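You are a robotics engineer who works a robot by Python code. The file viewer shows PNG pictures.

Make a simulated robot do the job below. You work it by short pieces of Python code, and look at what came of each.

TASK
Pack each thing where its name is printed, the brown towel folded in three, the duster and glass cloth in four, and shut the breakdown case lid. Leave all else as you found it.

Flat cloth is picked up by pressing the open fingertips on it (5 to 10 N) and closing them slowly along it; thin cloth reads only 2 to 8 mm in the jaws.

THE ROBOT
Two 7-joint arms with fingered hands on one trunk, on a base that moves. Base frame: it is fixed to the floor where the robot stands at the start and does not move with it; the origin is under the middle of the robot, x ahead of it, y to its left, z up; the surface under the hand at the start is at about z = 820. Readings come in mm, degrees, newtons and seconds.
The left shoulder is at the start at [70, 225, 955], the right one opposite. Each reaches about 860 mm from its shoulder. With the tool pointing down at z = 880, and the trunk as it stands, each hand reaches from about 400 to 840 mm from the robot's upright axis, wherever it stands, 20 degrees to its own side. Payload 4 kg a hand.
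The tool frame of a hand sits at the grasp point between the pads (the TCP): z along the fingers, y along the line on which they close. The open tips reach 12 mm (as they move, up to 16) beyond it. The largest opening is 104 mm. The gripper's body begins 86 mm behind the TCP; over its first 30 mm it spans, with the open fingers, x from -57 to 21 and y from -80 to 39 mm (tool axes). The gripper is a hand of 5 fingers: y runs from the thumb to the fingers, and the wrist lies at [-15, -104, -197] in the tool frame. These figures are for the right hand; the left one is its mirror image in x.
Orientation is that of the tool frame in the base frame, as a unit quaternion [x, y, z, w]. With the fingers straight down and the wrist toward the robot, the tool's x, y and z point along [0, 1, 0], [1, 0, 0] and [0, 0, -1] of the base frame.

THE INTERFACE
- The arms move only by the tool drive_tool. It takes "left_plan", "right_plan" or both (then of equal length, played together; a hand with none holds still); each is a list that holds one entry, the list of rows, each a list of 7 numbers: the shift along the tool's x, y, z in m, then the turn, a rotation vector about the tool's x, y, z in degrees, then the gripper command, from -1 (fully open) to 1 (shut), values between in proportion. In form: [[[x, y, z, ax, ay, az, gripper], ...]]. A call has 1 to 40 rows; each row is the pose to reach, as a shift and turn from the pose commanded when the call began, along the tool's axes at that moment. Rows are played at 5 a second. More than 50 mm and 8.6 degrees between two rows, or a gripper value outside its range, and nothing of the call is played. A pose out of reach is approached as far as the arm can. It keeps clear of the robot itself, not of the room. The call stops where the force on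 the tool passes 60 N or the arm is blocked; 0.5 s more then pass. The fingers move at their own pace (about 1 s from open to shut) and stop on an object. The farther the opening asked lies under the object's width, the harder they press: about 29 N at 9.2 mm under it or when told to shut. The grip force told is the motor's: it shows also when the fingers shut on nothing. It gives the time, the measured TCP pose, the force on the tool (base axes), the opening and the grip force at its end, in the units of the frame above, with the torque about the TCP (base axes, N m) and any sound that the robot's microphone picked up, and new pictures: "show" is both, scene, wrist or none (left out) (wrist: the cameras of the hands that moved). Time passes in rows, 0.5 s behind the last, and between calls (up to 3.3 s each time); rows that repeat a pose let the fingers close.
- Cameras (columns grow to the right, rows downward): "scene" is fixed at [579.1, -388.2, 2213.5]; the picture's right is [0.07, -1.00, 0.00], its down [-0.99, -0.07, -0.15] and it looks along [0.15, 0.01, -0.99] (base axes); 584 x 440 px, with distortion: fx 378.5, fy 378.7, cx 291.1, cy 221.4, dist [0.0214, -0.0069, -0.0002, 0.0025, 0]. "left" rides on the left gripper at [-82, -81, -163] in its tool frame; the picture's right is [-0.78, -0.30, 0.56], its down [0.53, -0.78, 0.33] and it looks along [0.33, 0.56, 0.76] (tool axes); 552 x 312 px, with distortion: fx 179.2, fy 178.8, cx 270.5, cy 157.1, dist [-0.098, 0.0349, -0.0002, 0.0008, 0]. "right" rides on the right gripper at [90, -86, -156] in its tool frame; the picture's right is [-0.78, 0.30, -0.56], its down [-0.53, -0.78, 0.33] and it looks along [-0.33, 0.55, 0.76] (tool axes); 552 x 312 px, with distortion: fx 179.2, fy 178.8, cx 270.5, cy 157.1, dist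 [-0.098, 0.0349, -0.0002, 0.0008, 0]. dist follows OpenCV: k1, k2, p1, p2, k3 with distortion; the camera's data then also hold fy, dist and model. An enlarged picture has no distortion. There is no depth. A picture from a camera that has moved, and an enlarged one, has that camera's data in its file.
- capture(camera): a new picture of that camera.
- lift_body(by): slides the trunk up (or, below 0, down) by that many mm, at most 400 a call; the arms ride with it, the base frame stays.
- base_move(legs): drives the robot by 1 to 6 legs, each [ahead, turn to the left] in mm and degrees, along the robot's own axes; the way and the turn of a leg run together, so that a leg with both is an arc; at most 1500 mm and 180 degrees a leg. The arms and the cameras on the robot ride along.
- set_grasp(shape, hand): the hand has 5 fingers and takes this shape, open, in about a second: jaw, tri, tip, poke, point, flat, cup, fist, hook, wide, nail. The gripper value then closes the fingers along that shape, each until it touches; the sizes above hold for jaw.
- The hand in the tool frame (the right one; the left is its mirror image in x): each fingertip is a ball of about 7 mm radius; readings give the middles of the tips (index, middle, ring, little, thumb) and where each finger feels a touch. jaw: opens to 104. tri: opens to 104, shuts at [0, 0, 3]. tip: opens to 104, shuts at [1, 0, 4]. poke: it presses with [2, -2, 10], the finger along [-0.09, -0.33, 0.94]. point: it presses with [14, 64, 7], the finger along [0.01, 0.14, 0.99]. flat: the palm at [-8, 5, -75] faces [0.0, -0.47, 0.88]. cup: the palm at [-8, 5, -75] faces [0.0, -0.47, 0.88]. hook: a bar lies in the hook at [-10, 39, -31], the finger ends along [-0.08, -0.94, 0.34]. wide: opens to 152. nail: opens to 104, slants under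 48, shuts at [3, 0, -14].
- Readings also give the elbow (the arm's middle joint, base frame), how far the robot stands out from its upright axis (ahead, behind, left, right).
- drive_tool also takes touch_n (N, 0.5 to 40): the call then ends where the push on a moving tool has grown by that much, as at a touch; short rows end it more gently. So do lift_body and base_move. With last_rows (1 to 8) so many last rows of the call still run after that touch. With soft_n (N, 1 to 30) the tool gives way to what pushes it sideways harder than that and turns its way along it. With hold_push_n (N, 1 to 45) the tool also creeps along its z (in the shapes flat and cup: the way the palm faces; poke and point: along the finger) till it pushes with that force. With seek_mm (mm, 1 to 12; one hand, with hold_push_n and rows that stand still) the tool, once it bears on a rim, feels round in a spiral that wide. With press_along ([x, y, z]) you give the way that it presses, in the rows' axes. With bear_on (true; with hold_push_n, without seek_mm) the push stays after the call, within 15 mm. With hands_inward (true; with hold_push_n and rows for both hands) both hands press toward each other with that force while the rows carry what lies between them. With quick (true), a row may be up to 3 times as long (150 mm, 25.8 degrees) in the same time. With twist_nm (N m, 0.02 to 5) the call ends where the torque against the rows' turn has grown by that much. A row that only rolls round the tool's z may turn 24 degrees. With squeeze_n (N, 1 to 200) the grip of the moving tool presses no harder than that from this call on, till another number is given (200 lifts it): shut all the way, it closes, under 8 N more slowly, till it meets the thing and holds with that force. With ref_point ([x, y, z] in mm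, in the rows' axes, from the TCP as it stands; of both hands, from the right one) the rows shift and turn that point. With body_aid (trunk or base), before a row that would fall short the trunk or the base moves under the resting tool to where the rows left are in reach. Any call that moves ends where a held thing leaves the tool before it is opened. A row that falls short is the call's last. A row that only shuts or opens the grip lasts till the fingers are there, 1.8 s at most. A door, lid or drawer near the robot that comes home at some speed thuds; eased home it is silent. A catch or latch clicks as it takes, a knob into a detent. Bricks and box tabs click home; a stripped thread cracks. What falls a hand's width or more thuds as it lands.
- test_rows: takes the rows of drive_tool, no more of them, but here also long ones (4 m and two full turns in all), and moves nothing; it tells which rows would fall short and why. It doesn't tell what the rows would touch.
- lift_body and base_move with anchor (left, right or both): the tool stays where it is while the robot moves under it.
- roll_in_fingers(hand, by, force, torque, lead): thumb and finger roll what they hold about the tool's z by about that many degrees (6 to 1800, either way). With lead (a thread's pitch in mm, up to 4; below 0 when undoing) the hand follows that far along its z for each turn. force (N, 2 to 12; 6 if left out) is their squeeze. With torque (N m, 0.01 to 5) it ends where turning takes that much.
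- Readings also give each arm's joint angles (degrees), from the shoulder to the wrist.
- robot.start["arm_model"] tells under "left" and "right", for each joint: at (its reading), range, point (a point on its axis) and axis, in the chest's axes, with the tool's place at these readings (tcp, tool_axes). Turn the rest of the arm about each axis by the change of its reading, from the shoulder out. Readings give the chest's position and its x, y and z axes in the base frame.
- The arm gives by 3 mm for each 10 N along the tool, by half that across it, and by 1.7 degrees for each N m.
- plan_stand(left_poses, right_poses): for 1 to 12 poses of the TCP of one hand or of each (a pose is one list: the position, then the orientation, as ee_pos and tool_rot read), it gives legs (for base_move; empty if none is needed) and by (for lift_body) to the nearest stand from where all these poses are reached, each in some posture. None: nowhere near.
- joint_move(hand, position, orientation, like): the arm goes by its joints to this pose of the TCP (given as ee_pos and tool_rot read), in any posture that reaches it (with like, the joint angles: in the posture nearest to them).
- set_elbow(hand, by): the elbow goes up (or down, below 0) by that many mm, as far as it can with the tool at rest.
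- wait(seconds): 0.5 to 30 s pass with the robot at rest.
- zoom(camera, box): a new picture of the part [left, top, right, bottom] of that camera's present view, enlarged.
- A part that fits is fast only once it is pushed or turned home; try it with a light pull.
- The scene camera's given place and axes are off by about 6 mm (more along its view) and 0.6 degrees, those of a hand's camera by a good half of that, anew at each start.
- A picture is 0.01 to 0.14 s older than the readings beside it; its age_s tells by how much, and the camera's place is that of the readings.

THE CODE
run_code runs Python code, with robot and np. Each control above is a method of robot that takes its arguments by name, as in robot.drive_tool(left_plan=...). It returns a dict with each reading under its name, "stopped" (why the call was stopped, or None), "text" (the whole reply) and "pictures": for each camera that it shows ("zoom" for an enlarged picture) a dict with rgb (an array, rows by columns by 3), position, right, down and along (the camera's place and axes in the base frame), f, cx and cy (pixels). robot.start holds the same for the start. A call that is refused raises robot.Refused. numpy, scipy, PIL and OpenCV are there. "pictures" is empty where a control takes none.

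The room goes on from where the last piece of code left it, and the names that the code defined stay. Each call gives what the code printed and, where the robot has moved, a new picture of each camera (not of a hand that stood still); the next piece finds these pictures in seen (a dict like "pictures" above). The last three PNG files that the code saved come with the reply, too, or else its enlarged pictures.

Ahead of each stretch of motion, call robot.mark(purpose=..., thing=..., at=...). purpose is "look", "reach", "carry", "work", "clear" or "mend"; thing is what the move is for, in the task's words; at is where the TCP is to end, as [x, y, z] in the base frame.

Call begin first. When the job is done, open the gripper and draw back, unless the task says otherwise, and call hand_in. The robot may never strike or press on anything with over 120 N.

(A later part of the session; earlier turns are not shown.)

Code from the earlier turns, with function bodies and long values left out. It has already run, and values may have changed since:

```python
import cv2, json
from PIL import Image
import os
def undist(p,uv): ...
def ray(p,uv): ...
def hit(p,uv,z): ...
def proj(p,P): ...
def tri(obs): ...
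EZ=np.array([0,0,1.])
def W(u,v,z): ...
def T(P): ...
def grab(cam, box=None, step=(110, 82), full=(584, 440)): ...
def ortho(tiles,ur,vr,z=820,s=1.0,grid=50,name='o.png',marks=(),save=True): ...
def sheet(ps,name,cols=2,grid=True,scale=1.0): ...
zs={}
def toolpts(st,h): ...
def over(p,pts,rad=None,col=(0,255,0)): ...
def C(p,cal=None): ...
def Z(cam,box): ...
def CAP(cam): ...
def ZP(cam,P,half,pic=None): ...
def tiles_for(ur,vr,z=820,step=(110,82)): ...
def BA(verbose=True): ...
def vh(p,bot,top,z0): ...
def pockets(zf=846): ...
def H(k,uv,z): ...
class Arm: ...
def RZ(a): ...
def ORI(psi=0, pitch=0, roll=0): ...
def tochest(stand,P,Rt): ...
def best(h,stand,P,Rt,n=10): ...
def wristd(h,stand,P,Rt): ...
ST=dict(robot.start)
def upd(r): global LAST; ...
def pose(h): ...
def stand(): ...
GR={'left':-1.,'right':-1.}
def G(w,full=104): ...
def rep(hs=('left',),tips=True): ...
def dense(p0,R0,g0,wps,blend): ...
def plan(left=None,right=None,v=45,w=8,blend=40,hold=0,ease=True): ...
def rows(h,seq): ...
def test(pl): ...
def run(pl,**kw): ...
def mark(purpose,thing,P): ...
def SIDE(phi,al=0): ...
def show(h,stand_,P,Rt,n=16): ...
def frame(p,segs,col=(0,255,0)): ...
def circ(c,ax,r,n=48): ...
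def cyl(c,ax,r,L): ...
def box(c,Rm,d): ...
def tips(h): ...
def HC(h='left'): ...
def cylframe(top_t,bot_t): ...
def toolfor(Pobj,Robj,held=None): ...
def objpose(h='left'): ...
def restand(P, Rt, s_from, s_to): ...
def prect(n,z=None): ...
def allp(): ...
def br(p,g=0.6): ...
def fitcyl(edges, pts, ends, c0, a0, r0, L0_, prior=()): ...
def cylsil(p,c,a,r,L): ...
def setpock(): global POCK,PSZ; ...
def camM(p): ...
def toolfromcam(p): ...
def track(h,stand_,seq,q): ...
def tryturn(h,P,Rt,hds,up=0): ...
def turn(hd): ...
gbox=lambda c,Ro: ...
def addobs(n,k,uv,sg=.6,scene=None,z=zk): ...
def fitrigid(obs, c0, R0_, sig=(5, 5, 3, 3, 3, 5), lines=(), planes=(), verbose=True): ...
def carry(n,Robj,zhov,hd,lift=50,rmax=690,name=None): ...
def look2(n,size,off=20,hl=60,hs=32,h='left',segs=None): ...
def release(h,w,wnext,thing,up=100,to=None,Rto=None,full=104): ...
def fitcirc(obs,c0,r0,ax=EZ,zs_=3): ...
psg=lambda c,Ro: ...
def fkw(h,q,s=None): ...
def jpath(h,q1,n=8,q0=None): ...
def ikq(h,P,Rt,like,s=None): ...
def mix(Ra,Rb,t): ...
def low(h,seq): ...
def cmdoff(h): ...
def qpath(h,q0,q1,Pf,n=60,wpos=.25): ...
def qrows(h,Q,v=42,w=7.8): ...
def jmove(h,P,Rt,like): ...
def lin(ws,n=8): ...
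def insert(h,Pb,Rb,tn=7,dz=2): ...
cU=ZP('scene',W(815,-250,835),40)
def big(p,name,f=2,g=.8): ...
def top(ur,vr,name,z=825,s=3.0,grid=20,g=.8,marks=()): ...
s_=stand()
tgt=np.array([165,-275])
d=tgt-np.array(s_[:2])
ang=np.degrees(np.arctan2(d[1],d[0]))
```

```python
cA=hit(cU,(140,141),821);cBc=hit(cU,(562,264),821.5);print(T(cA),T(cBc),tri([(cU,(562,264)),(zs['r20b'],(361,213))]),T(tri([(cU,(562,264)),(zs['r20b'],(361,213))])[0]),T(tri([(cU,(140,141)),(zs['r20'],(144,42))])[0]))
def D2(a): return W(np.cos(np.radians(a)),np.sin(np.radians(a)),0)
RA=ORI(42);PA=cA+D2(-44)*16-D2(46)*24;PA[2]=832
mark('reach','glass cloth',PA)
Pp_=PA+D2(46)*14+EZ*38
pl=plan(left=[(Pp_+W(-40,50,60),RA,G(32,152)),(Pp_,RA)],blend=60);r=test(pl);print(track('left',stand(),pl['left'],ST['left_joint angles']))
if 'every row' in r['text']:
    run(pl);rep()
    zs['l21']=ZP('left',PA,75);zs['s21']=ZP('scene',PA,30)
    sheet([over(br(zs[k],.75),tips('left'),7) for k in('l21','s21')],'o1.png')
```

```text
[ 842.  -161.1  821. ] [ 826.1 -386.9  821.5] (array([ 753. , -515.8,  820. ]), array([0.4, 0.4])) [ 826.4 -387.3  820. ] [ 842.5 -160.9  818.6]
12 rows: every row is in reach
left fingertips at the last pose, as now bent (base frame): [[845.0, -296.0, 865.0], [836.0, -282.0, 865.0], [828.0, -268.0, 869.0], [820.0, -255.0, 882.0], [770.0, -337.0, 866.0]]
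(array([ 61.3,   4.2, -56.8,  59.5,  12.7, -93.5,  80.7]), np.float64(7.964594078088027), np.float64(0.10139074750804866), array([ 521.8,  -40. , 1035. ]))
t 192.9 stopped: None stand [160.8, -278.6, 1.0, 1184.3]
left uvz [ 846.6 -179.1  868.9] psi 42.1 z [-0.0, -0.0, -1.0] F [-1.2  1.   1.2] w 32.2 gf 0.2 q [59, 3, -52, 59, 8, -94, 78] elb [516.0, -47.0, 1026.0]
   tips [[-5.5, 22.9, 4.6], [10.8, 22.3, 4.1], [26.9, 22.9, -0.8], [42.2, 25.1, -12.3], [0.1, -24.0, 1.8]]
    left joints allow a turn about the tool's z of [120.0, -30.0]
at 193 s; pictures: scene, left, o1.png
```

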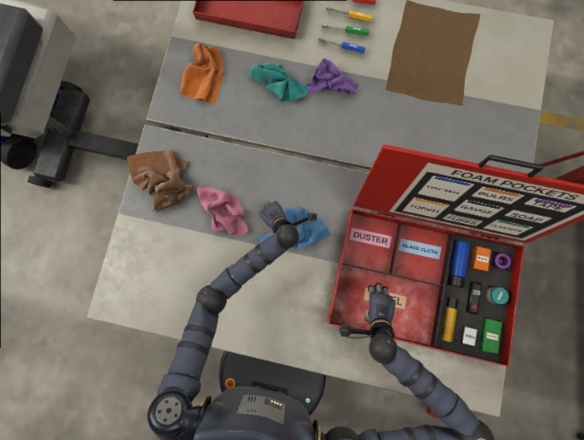

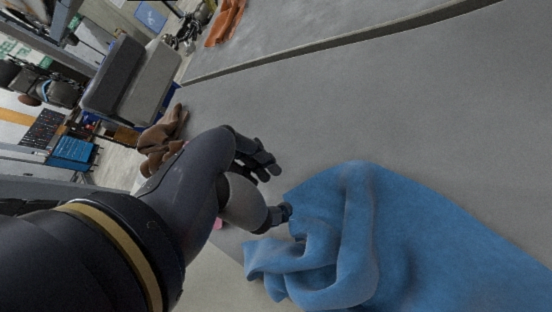

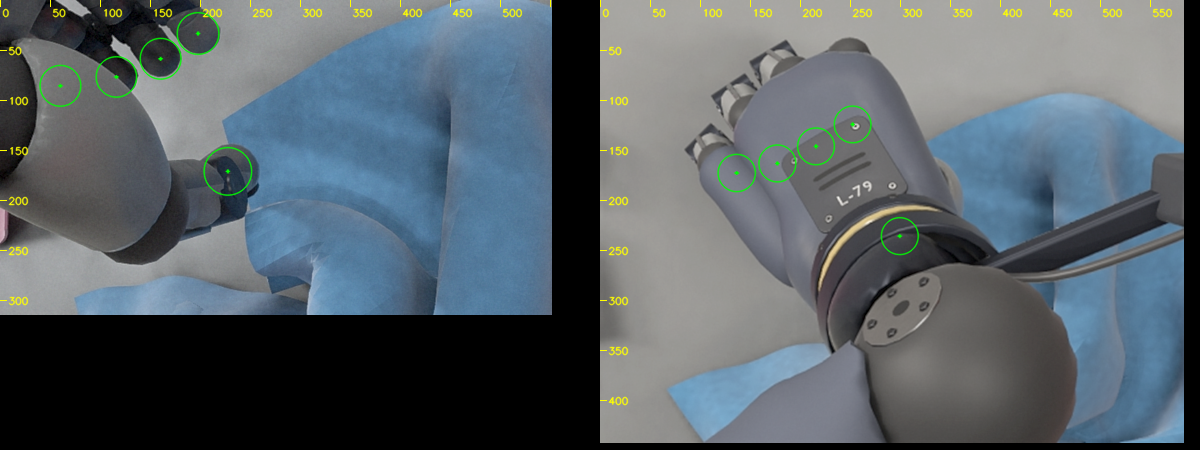

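```python
print('loop',T(tri([(zs['l21'],(245,212)),(cU,(200,191))])[0]))
RA=ORI(42,3);p,Rm=pose('left');PA=cA+D2(-44)*16-D2(46)*22;PA[2]=832.5
P1=p.copy();P1[2]=836
run(plan(left=[(P1,RA),(PA,RA)],v=20,blend=6),touch_n=8);rep()
def pinch(hs,w0,push=7,n=7,sq=None,full={'left':152,'right':104}):
    pl={}
    for h in hs:
        p,Rm=pose(h);pl[h]=[(p,Rm,G(w0,full[h]))]*3+[(p,Rm,G(w0*(1-i/n),full[h])) for i in range(1,n+1)]+[(p,Rm,1)]
    return run(pl,hold_push_n=push,**({'squeeze_n':sq} if sq else {}))
pinch(['left'],32,sq=200);rep();print(LAST['text'][:200])
zs['l22']=ZP('left',pose('left')[0],60)
sheet([br(zs['l22'],.75),over(br(zs['l22'],.75),tips('left'),7)],'o1.png')
```

```text
loop [ 818.4 -199.5  857.8]
t 195.1 stopped: None stand [160.6, -278.6, 1.0, 1184.3]
left uvz [ 838.4 -187.8  833.5] psi 42.1 z [0.04, 0.03, -1.0] F [1.4 0.3 1.8] w 32.2 gf 0.1 q [56, 2, -55, 59, 4, -91, 82] elb [506.0, -54.0, 1007.0]
   tips [[-5.5, 22.9, 4.6], [10.8, 22.3, 4.1], [26.9, 22.9, -0.8], [42.2, 25.1, -12.3], [0.3, -23.3, 3.2]]
    left joints allow a turn about the tool's z of [130.0, -30.0]
t 198.7 stopped: stopped in row 10 (left hand): the held thing left the tool; the commanded pose is now the measured one stand [160.3, -278.4, 1.0, 1184.2]
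left uvz [ 839.7 -188.8  832. ] psi 42.0 z [0.05, 0.04, -1.0] F [ 0.1 -0.2  4.8] w 0.0 gf 0.1 q [56, 2, -55, 58, 3, -91, 82] elb [506.0, -56.0, 1007.0]
   tips [[-5.7, 8.2, 4.7], [11.1, 4.5, 4.6], [27.4, 1.9, 0.8], [43.1, 3.4, -12.1], [-0.6, -3.0, 1.7]]
    left_mean force [0.25, -0.27, 5.47]
    right_mean force [0.46, -1.04, -1.56]
    left joints allow a turn about the tool's z of [130.0, -30.0]
    stopped in row 10 (left hand) the held thing left the tool; the commanded pose is now the measured one
clock: 198.7
left_ee_pos: [798.2, -322.0, 832.0]
left_tool_rot: [0.479, 0.877, 0.026, 0.015]
left_wrist_force: [0.1, -0.2, 4.8]
left_mean force: [0.25, -0.27, 5.47]
left_wrist_torque: [0.16, 0.16, -0.
at 199 s; pictures: scene, left, o1.png
```

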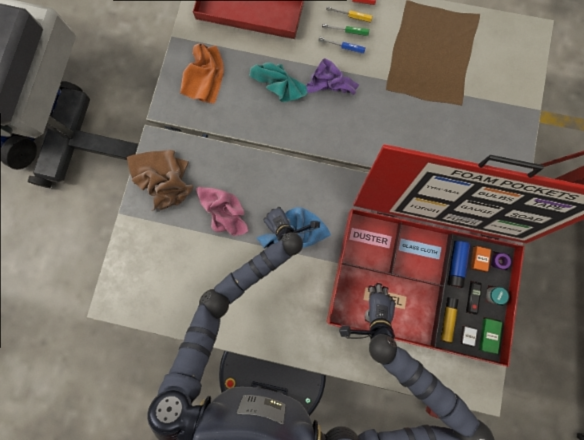

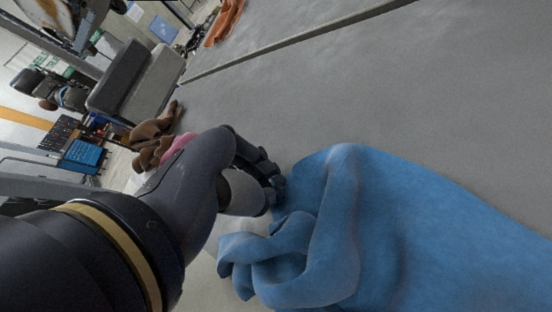

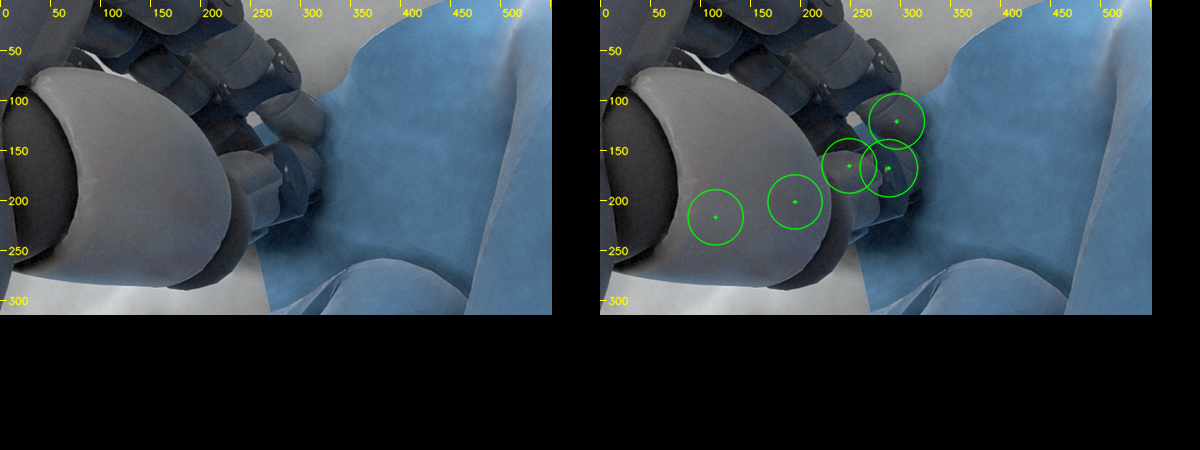

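```python
p,Rm=pose('left');L22=HC('left');zs['l22b']=ZP('left',p,28,L22);R22=HC('right');print(proj(R22,p));zs['r22']=ZP('right',p,46,R22)
_=ortho([br(zs['l21'],.7)],(780,920),(-280,-130),821,4,20,'a.png');_=ortho([br(zs['l22'],.7)],(780,920),(-280,-130),821,4,20,'b.png',marks=[T(t) for t in tips('left')])
Image.fromarray(np.hstack([np.array(Image.open('a.png')),np.array(Image.open('b.png'))])).save('o2.png');os.remove('a.png');os.remove('b.png')
sheet([br(zs['l22b'],.5),br(zs['r22'],.6)],'o1.png');print([T(t).round(1).tolist() for t in tips('left')])
```

```text
[123.2  20.9]
[[849.9, -187.3, 827.8], [835.9, -177.3, 827.7], [822.9, -167.1, 831.3], [812.9, -155.0, 844.2], [838.0, -191.2, 830.1]]
at 199 s; pictures: o2.png, o1.png
```

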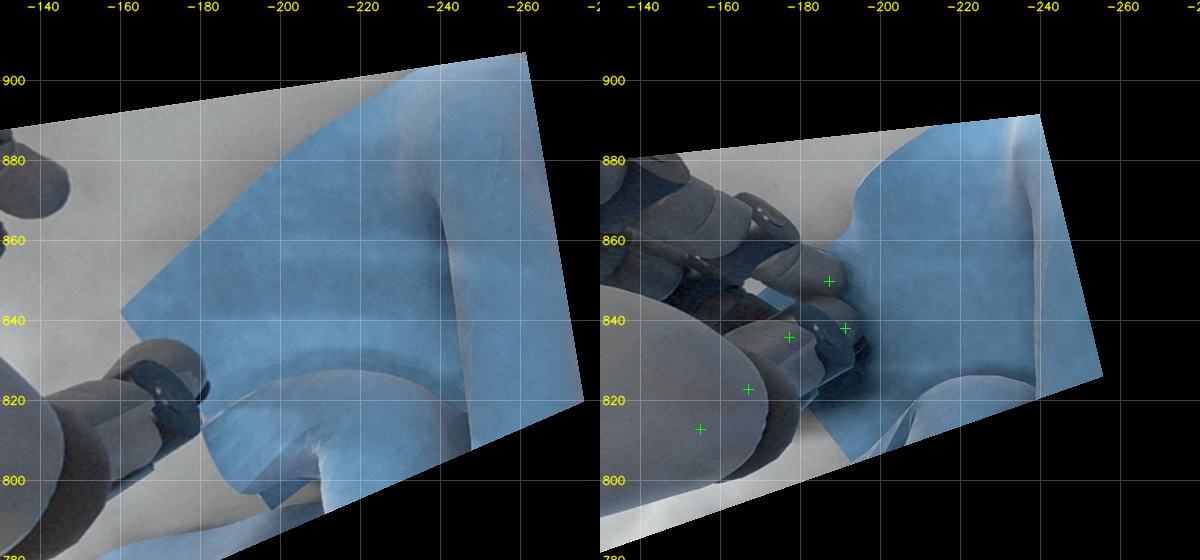

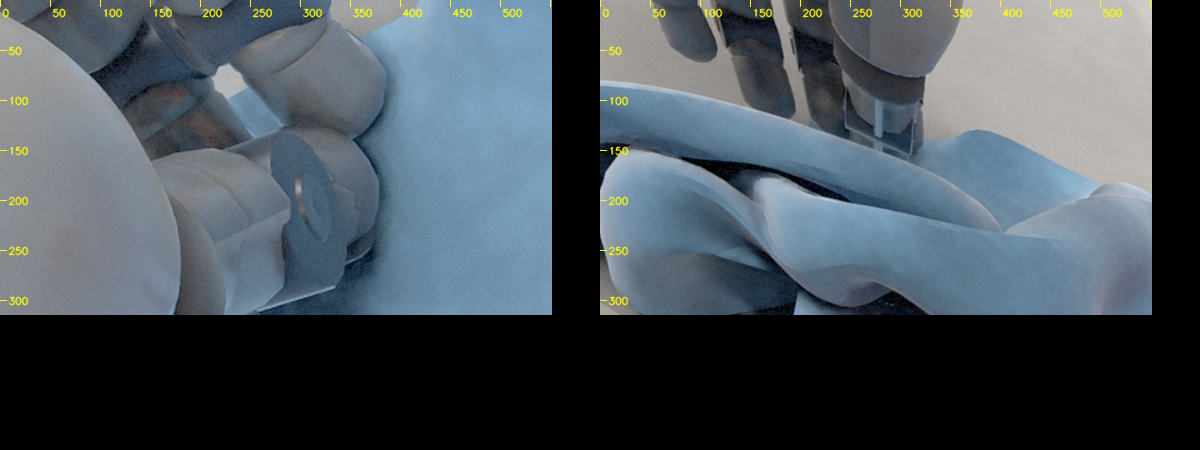

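```python
mark('mend','glass cloth',PA)
p,Rm=pose('left');RA=ORI(46,2)
PA=cA+D2(-44)*25-D2(46)*33;PA[2]=833.5
GR['left']=G(0,152)
run({'left':[(p+EZ*4,Rm,G(0,152)),((p+PA)/2+EZ*4,RA,G(18,152)),(PA+EZ*3,RA,G(36,152)),(PA+EZ*3,RA,G(36,152)),(PA,RA,G(36,152))]});rep()
t0=np.array(ST['left_wrist_torque']);f0=np.array(ST['left_wrist_force'])
p,Rm=pose('left');run({'left':[(p,Rm,G(36,152))]*5},hold_push_n=9);rep()
print('dF',np.array(ST['left_wrist_force'])-f0,'dT tool',np.round(Rm.T@(np.array(ST['left_wrist_torque'])-t0),3).tolist());print([T(t).round(1).tolist() for t in tips('left')])
zs['l23']=ZP('left',pose('left')[0],46)
sheet([br(zs['l23'],.6),over(br(zs['l23'],.6),tips('left'),7)],'o1.png')
```

```text
t 200.2 stopped: None stand [160.5, -278.4, 1.0, 1184.7]
left uvz [ 836.6 -202.1  833. ] psi 45.8 z [0.02, 0.02, -1.0] F [-0.5  0.5  1.9] w 33.8 gf 0.0 q [58, -1, -57, 54, 6, -92, 87] elb [513.0, -70.0, 1019.0]
   tips [[-5.9, 25.5, 4.0], [10.9, 24.3, 3.4], [27.9, 25.0, -0.1], [42.8, 28.0, -12.3], [0.6, -24.5, 3.0]]
    left joints allow a turn about the tool's z of [130.0, -30.0]
t 201.8 stopped: None stand [159.6, -278.6, 1.0, 1184.7]
left uvz [ 837.2 -201.7  832.5] psi 45.7 z [0.02, 0.02, -1.0] F [-1.1  0.9  9. ] w 37.5 gf 0.1 q [58, -1, -57, 54, 6, -92, 86] elb [513.0, -70.0, 1020.0]
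   tips [[-5.9, 25.5, 4.0], [9.5, 25.1, 2.8], [27.9, 25.0, -0.1], [42.8, 28.0, -12.3], [0.6, -24.5, 3.0]]
    left_mean force [-0.48, 0.96, 7.1]
    left_touch [None, None, None, None, [-2.8, -28.7, 11.9]]
    right_mean force [0.7, -0.95, -1.26]
    left joints allow a turn about the tool's z of [130.0, -30.0]
dF [-0.5  0.5  7.1] dT tool [0.164, -0.055, 0.058]
[[859.3, -187.5, 829.3], [848.0, -177.0, 830.5], [834.7, -164.3, 833.4], [825.9, -152.0, 845.7], [819.7, -218.7, 828.7]]
at 202 s; pictures: scene, left, o1.png
```

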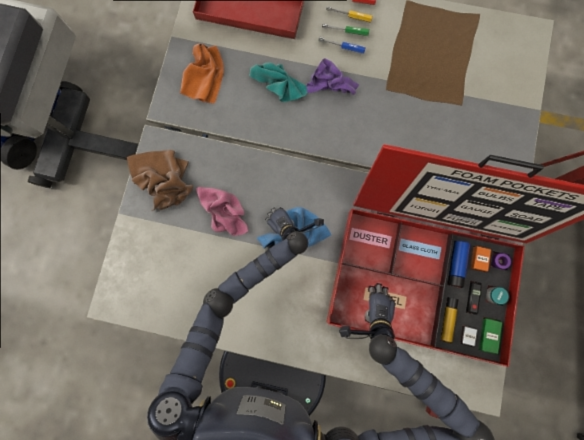

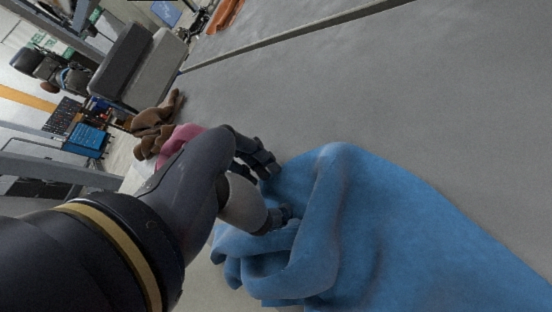

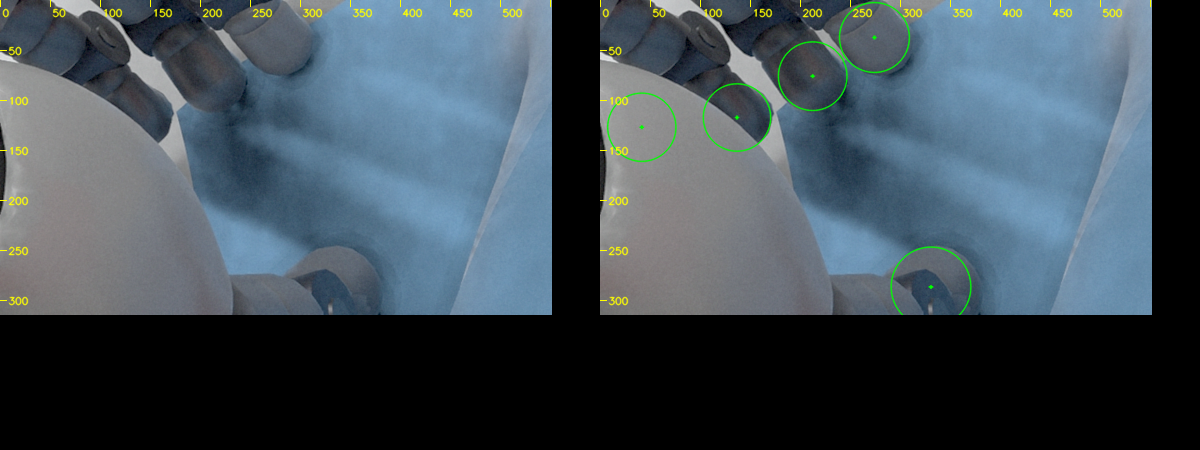

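```python
p,Rm=pose('left');RA=ORI(46,-2)
run({'left':[(p-EZ*.8,RA,G(36,152))]*5},hold_push_n=9);rep()
print('dF',np.array(ST['left_wrist_force'])-f0,'dT tool',np.round(Rm.T@(np.array(ST['left_wrist_torque'])-t0),3).tolist());print([T(t).round(1).tolist() for t in tips('left')])
```

```text
t 203.0 stopped: None stand [159.5, -278.6, 1.0, 1184.7]
left uvz [ 837.7 -201.7  832.7] psi 46.2 z [-0.01, -0.01, -1.0] F [-0.7  0.1  8.7] w 36.0 gf 0.1 q [59, -1, -55, 52, 9, -92, 85] elb [514.0, -71.0, 1023.0]
   tips [[-5.9, 25.5, 4.0], [9.7, 25.2, 3.7], [27.9, 25.0, -0.1], [42.8, 28.0, -12.3], [-1.3, -25.9, 3.7]]
    left_mean force [-0.44, 0.8, 9.99]
    right_mean force [0.81, -0.73, -0.95]
    left joints allow a turn about the tool's z of [130.0, -20.0]
dF [-0.3 -0.4  6.8] dT tool [-0.345, -0.104, -0.033]
[[859.5, -187.4, 828.2], [848.1, -176.8, 828.5], [834.9, -164.3, 832.3], [826.4, -151.7, 844.5], [820.7, -221.3, 829.5]]
at 203 s; pictures: scene, left
```

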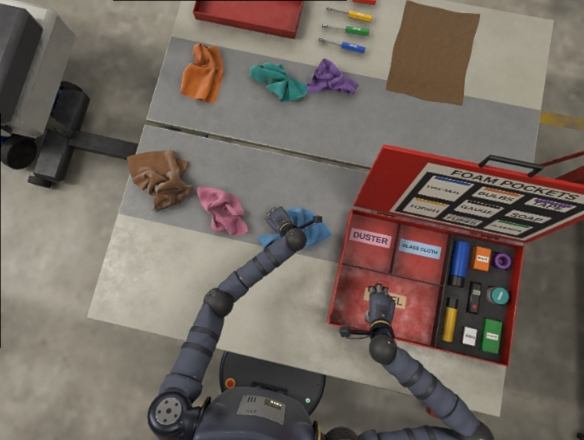

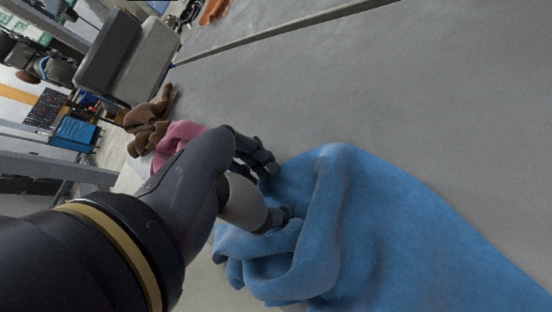

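```python
mark('work','glass cloth',PA)
p,Rm=pose('left');RA=ORI(46,.2)
run({'left':[(p,RA,G(36,152))]*2+[(p,RA,G(36-3.2*i,152)) for i in range(1,8)]},hold_push_n=9);rep()
zs['l24']=ZP('left',pose('left')[0],46)
sheet([br(zs['l24'],.6),br(ZP('right',pose('left')[0],46),.6)],'o1.png')
```

```text
t 204.9 stopped: stopped in row 6 (left hand): the held thing left the tool; the commanded pose is now the measured one stand [160.2, -278.7, 0.9, 1184.7]
left uvz [ 839.  -202.   833.2] psi 46.2 z [0.0, 0.0, -1.0] F [-2.5 -2.3  4.5] w 20.1 gf 0.1 q [58, -1, -56, 53, 7, -92, 86] elb [514.0, -71.0, 1021.0]
   tips [[-6.0, 19.8, 3.9], [11.6, 19.8, 3.8], [27.8, 19.3, -1.2], [41.6, 20.6, -11.4], [0.5, -20.2, 4.4]]
    left_mean force [-0.91, -0.47, 7.3]
    right_mean force [1.23, -1.3, -0.85]
    left joints allow a turn about the tool's z of [130.0, -20.0]
    stopped in row 6 (left hand) the held thing left the tool; the commanded pose is now the measured one
at 205 s; pictures: scene, left, o1.png
```

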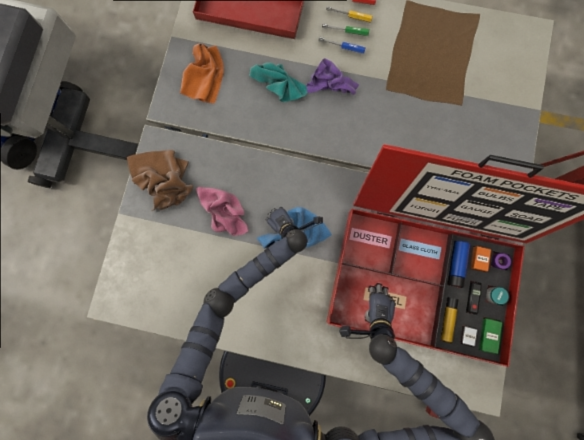

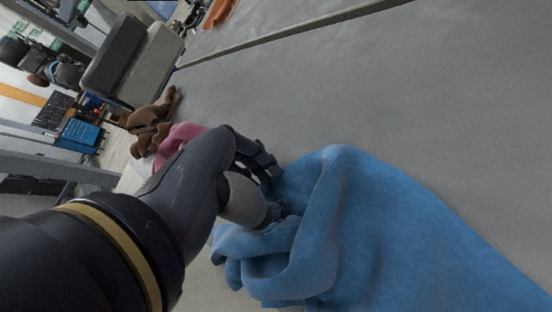

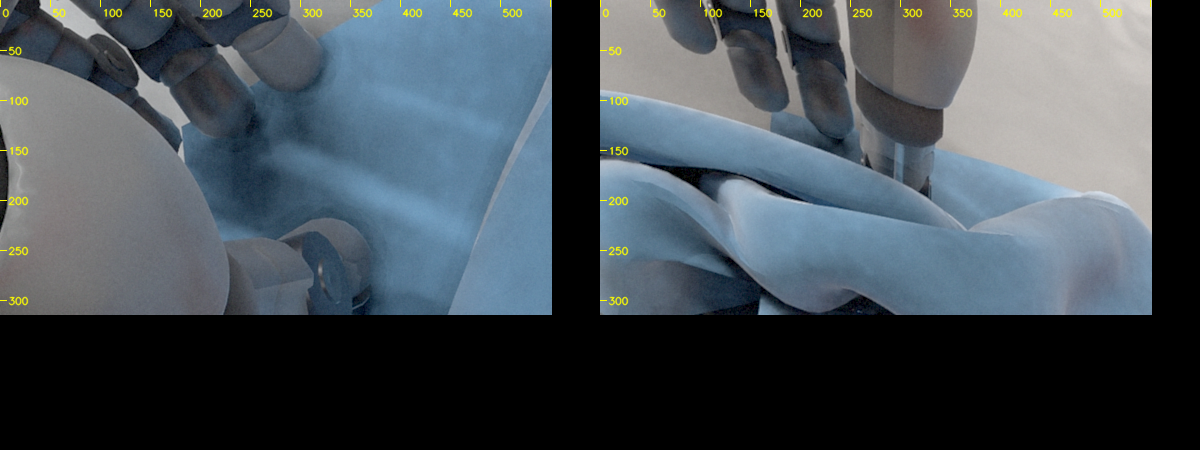

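```python
def side(imgs,name):
    Image.fromarray(np.hstack(imgs)).save(name)
def orth(p,ur,vr,z=821,s=4,grid=20,marks=(),g=.65):
    ortho([br(q,g) for q in (p if isinstance(p,list) else [p])],ur,vr,z,s,grid,'/tmp/t_.png',marks);return np.array(Image.open('/tmp/t_.png'))
side([orth(zs[k],(800,890),(-240,-150),s=4.4,grid=10) for k in('l21','l23','l24')],'o1.png')
print([T(t).round(1).tolist() for t in tips('left')]);print(LAST['text'][-900:])
```

```text
[[857.0, -191.8, 829.4], [844.3, -179.7, 829.4], [832.2, -168.8, 834.4], [823.1, -158.3, 844.6], [824.7, -216.2, 828.7]]
pos: [520.3, -627.5, 1001.8]
right_tool_rot: [0.763, 0.647, 0.001, -0.002]
right_wrist_force: [0.2, -0.3, -2.2]
right_mean force: [1.23, -1.3, -0.85]
right_wrist_torque: [-0.11, -0.06, -0.08]
right_width: 69.8
right_gripper_force: 0.1
right_shape: jaw
right_fingertips: [[5.7, 42.0, 4.0], [-11.4, 41.9, 3.4], [-28.1, 43.1, -0.7], [-41.4, 40.9, -11.9], [0.1, -43.5, 2.3]]
right_joint angles: [89.9, 74.7, -86.6, 135.2, 59.4, -75.2, 65.5]
right_elbow: [210.0, -859.0, 1186.0]
left joints allow a turn about the tool's z of: [130.0, -20.0]
trunk travel left (down, up): [-680.0, 260.0]
robot x, y, heading: [114.1, -301.7, -8.5]
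stands out: [720.0, 270.0, 310.0, 600.0]
chest position: [113.1, -300.9, 1184.7]
chest axes: [[0.9894, -0.1453, 0.0005], [0.1453, 0.9894, 0.0003], [-0.0005, -0.0002, 1.0]]
stopped in row 6 (left hand): the held thing left the tool; the commanded pose is now the measured one
at 205 s; pictures: t_.png, o1.png
```

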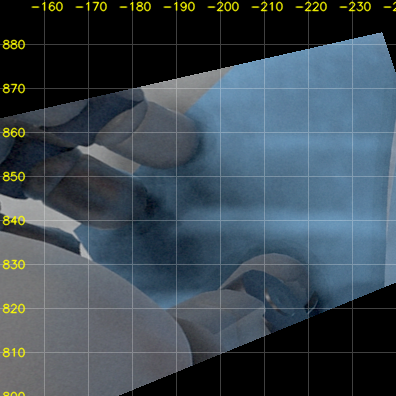

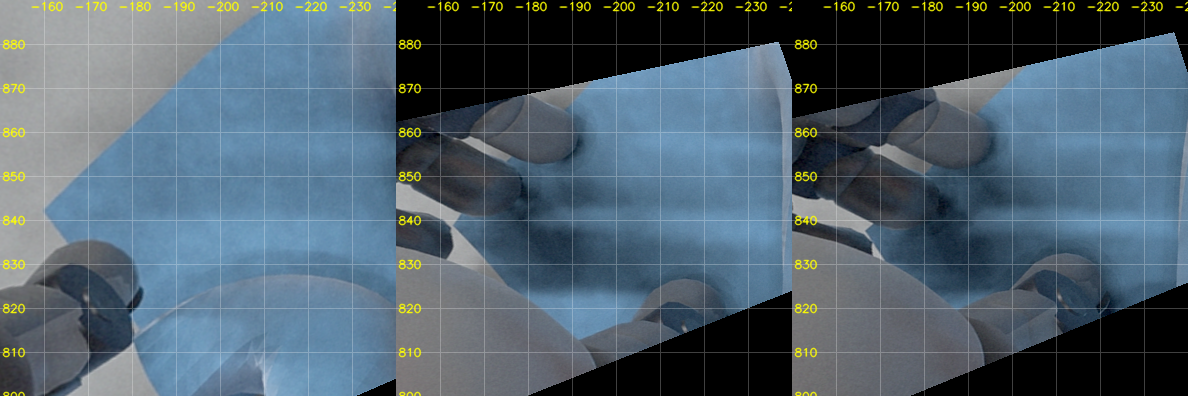

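```python
p,Rm=pose('left');RA=ORI(46,.6)
cA=W(836,-167,821);PA=cA+D2(-44)*24-D2(46)*(28+7+6);PA[2]=833.5
mark('mend','glass cloth',PA)
run({'left':[(p+EZ*4,Rm,G(26,152)),((p+PA)/2+EZ*4,RA,G(40,152)),(PA+EZ*3.5,RA,G(56,152)),(PA+EZ*3.5,RA,G(56,152)),(PA+EZ*.5,RA,G(56,152))]});rep()
t0=np.array(ST['left_wrist_torque']);f0=np.array(ST['left_wrist_force'])
p,Rm=pose('left');run({'left':[(p,Rm,G(56,152))]*5},hold_push_n=13);rep()
print('dF',np.array(ST['left_wrist_force'])-f0,'dT tool',np.round(Rm.T@(np.array(ST['left_wrist_torque'])-t0),3).tolist());print([T(t).round(1).tolist() for t in tips('left')])
zs['l25']=ZP('left',pose('left')[0],60)
sheet([br(zs['l25'],.6),br(ZP('right',pose('left')[0],46),.6)],'o1.png')
```

```text
t 206.4 stopped: None stand [160.3, -278.7, 1.0, 1184.8]
left uvz [ 824.5 -212.4  832.1] psi 46.2 z [-0.0, 0.0, -1.0] F [0.4 0.4 3.5] w 55.2 gf 0.0 q [57, -1, -56, 56, 7, -95, 87] elb [509.0, -73.0, 1015.0]
   tips [[-6.2, 35.5, 3.9], [11.1, 35.3, 4.1], [27.9, 35.6, -0.1], [41.8, 37.2, -11.8], [1.2, -34.9, 3.1]]
    left joints allow a turn about the tool's z of [130.0, -30.0]
t 207.9 stopped: None stand [158.9, -278.5, 1.0, 1184.8]
left uvz [ 825.1 -212.1  831.9] psi 46.1 z [0.0, 0.0, -1.0] F [ 0.6  1.4 15. ] w 56.1 gf 0.1 q [57, -2, -56, 56, 7, -94, 87] elb [509.0, -73.0, 1015.0]
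   tips [[-6.2, 35.5, 3.9], [11.1, 35.3, 4.1], [27.9, 35.6, -0.1], [41.8, 37.2, -11.8], [1.0, -36.0, 3.0]]
    left_mean force [1.0, 1.05, 10.92]
    left_touch [None, [8.9, 33.3, 11.9], None, None, None]
    right_mean force [0.79, -0.16, -1.49]
    left joints allow a turn about the tool's z of [130.0, -30.0]
dF [ 0.3  1.  11.5] dT tool [0.16, 0.07, 0.061]
[[854.2, -190.9, 828.0], [841.6, -179.0, 827.8], [829.7, -167.1, 832.0], [820.8, -156.4, 843.7], [799.4, -237.4, 828.9]]
at 208 s; pictures: scene, left, o1.png
```

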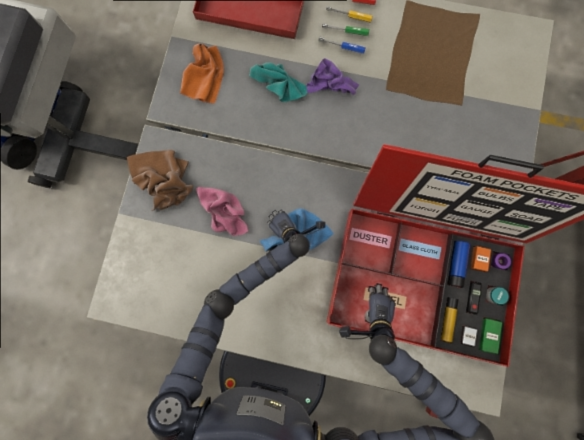

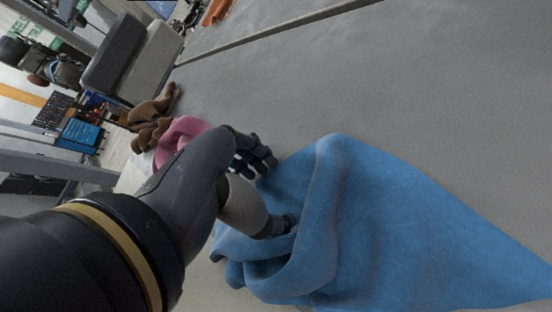

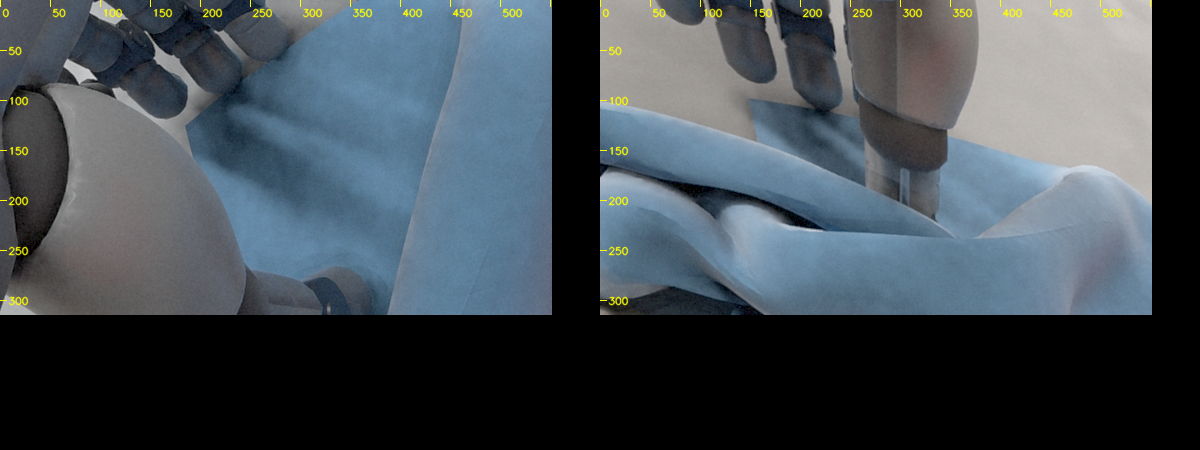

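```python
mark('work','glass cloth',pose('left')[0])
p,Rm=pose('left')
run({'left':[(p,Rm,G(56-5*i,152)) for i in range(1,8)]},hold_push_n=11);rep()
zs['l26']=ZP('left',pose('left')[0],60)
sheet([br(zs['l26'],.6),br(ZP('right',pose('left')[0],46),.6)],'o1.png')
```

```text
t 211.2 stopped: None stand [159.5, -278.3, 1.0, 1184.8]
left uvz [ 825.6 -210.8  829.7] psi 46.3 z [0.01, 0.01, -1.0] F [ 2.   1.9 10.6] w 18.6 gf 4.1 q [57, -1, -56, 56, 6, -94, 87] elb [508.0, -73.0, 1013.0]
   tips [[-5.7, 12.1, 2.0], [11.3, 13.4, 1.1], [28.8, 12.3, 0.3], [42.4, 15.3, -11.7], [-1.2, -4.6, -0.8]]
    left_mean force [1.08, 0.28, 10.1]
    left_touch [[-9.2, 11.5, 9.8], [6.5, 11.8, 9.9], None, None, None]
    right_mean force [-0.19, -0.5, -1.69]
    left joints allow a turn about the tool's z of [130.0, -30.0]
at 212 s; pictures: scene, left, o1.png
```

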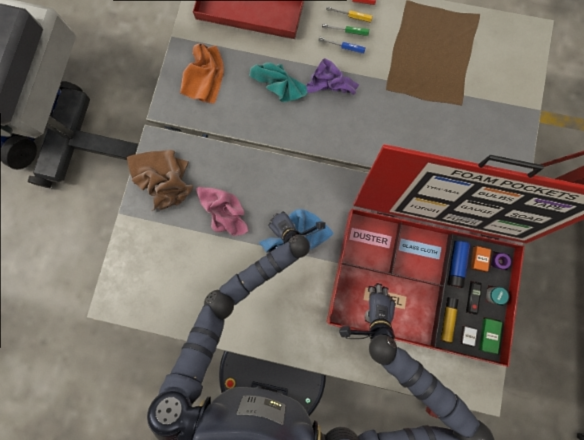

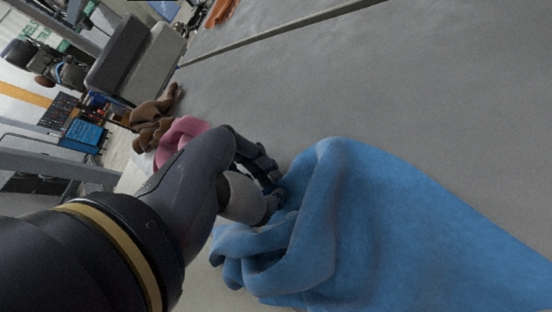

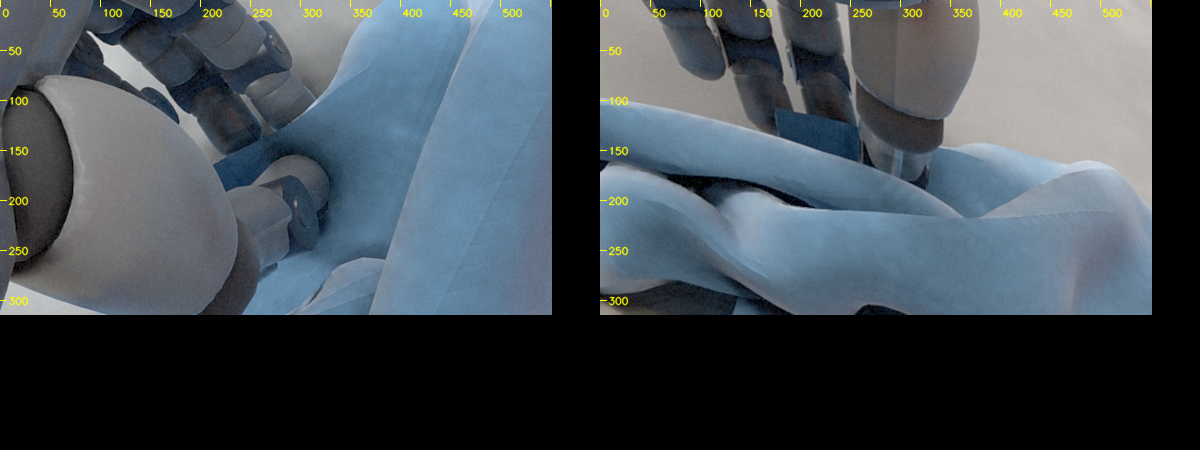

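```python
p,Rm=pose('left')
run({'left':[(p+EZ*1,Rm,G(8,152)),(p+EZ*2,Rm,1),(p+EZ*3,Rm,1),(p+EZ*6,Rm,1),(p+EZ*14,Rm,1),(p+EZ*30,Rm,1)]});rep();cmdoff('left')
zs['l27']=ZP('left',pose('left')[0],60)
sheet([br(zs['l27'],.6),br(ZP('right',pose('left')[0],60),.6)],'o1.png')
```

```text
t 213.4 stopped: None stand [160.8, -278.6, 1.0, 1184.6]
left uvz [ 824.8 -212.3  852.3] psi 46.2 z [-0.0, 0.01, -1.0] F [ 0.9 -0.8 -0.9] w 2.8 gf 29.0 q [58, -1, -55, 58, 7, -97, 86] elb [513.0, -71.0, 1020.0]
   tips [[-16.0, 7.2, 2.7], [10.9, 5.8, 0.4], [27.9, 5.3, 0.4], [43.5, 6.7, -12.2], [-1.9, 5.2, -2.5]]
    left joints allow a turn about the tool's z of [140.0, -30.0]
left commanded - measured [-0.4  0.   0.2] spread 1.1
at 214 s; pictures: scene, left, o1.png
```

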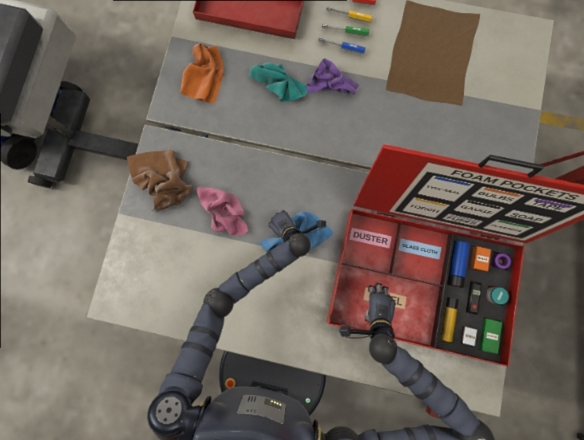

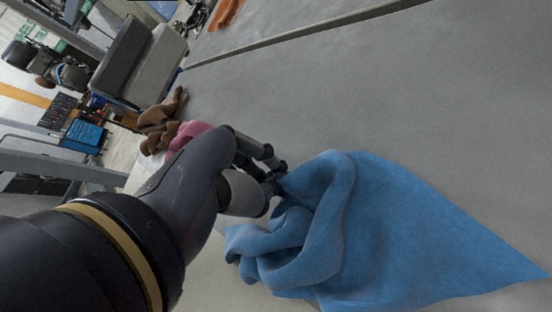

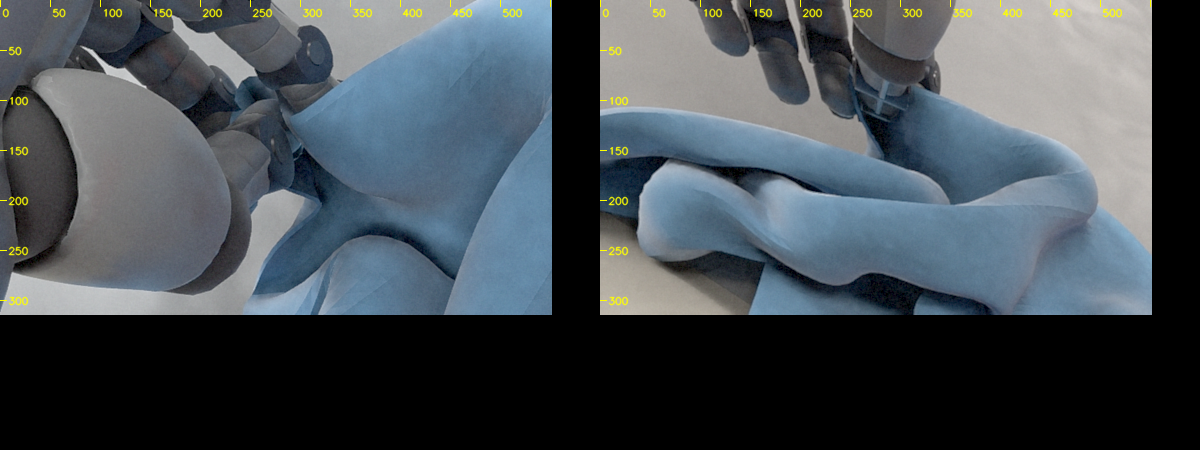

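```python
to=W(892,-125,878);mark('work','glass cloth',to)
pl=plan(left=[(to,ORI(-5))],v=25);r=test(pl);run(pl);rep()
_=top((700,960),(-440,-60),'o1.png',s=2.8)
```

```text
8 rows: every row is in reach
left fingertips at the last pose, as now bent (base frame): [[863.0, -284.0, 875.0], [869.0, -259.0, 876.0], [871.0, -242.0, 877.0], [877.0, -227.0, 890.0], [866.0, -270.0, 881.0]]
t 215.8 stopped: None stand [160.8, -278.6, 1.0, 1185.5]
left uvz [ 892.7 -125.   878.5] psi -5.0 z [0.01, -0.0, -1.0] F [-0.3 -0.7  1.1] w 1.2 gf 29.0 q [61, 18, -52, 60, 36, -64, 27] elb [512.0, 37.0, 1043.0]
   tips [[-16.0, 7.2, 2.7], [12.2, 6.6, 3.0], [28.0, 2.5, 1.5], [43.1, 4.4, -12.0], [-0.4, 8.0, -3.0]]
    left joints allow a turn about the tool's z of [50.0, -70.0]
at 216 s; pictures: scene, left, o1.png
```

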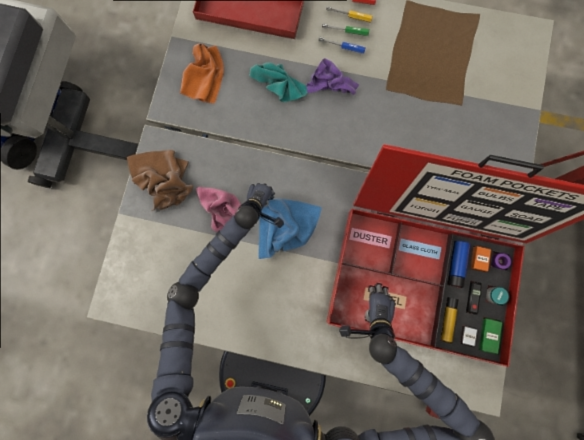

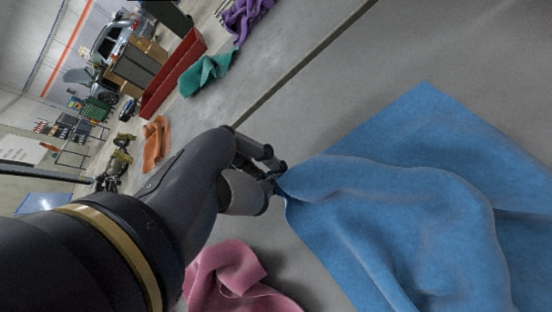

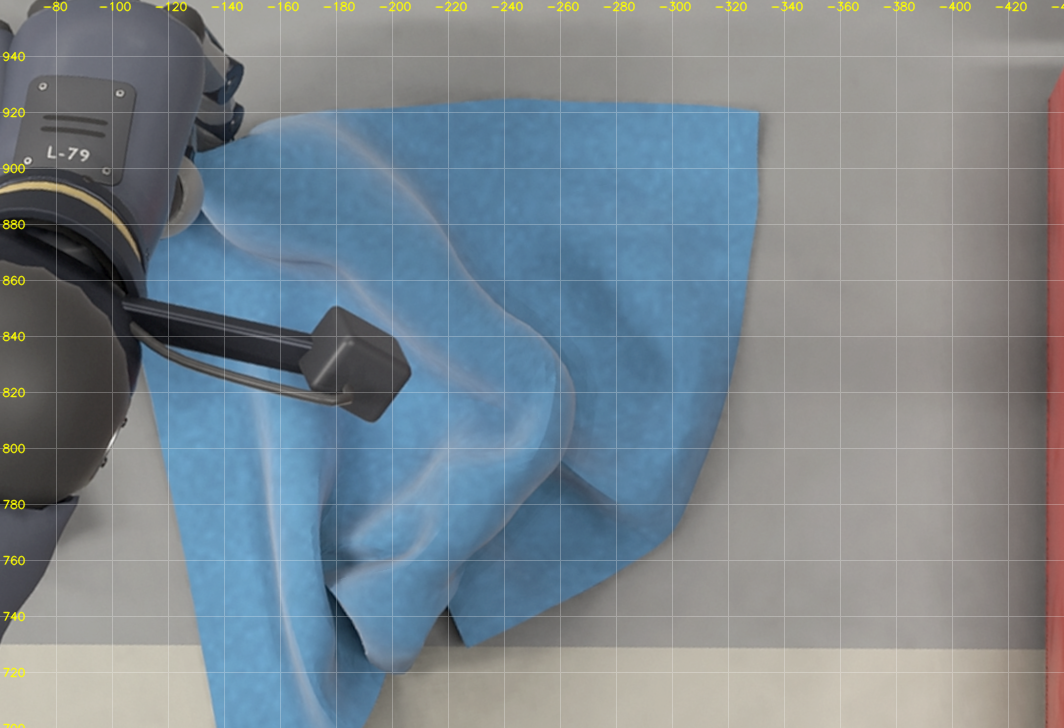

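```python
PB=W(888,-310,833.5);RB=ORI(6,.4);mark('reach','glass cloth',PB)
p,Rm=pose('left')
pl=plan(left=[(p,ORI(-20)),(p,ORI(-24))],right=[(PB+W(-50,-40,110),RB,G(56)),(PB+EZ*30,RB)],blend=50);r=test(pl)
if 'every row' in r['text']:
    run(pl);rep(('left','right'))
    zs['r28']=ZP('right',PB,70);zs['l28']=ZP('left',PB,70)
    side([orth(zs[k],(830,960),(-360,-240),s=4.2,grid=10,marks=[T(t) for t in tips('right')]) for k in('r28','l28')],'o1.png')
```

```text
10 rows: every row is in reach
left fingertips at the last pose, as now bent (base frame): [[858.0, -284.0, 875.0], [872.0, -262.0, 875.0], [878.0, -246.0, 877.0], [888.0, -235.0, 890.0], [866.0, -273.0, 881.0]]
right fingertips at the last pose, as now bent (base frame): [[869.0, -446.0, 860.0], [868.0, -463.0, 860.0], [868.0, -480.0, 864.0], [865.0, -494.0, 876.0], [783.0, -447.0, 861.0]]
t 218.5 stopped: None stand [160.8, -278.6, 1.0, 1185.2]
left uvz [ 892.2 -124.7  877.9] psi -24.2 z [-0.01, 0.0, -1.0] F [-0.2 -1.3  2. ] w 1.2 gf 28.8 q [63, 18, -50, 54, 52, -60, -1] elb [514.0, 41.0, 1050.0]
   tips [[-16.0, 7.2, 2.7], [12.2, 6.6, 3.0], [28.0, 2.5, 1.5], [43.1, 4.4, -12.0], [-0.4, 8.0, -3.0]]
right uvz [ 887.8 -309.9  864.4] psi 5.8 z [0.01, 0.0, -1.0] F [ 0.9 -1.4 -1.3] w 55.8 gf 0.0 q [78, 11, -92, 55, 54, -53, 52] elb [555.0, -539.0, 1117.0]
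   tips [[5.8, 34.8, 4.7], [-11.2, 35.5, 3.7], [-27.0, 35.8, -0.2], [-42.2, 37.3, -11.6], [0.0, -36.5, 3.1]]
    left joints allow a turn about the tool's z of [30.0, -90.0]
    right joints allow a turn about the tool's z of [50.0, -50.0]
at 219 s; pictures: scene, right, left, t_.png, o1.png
```

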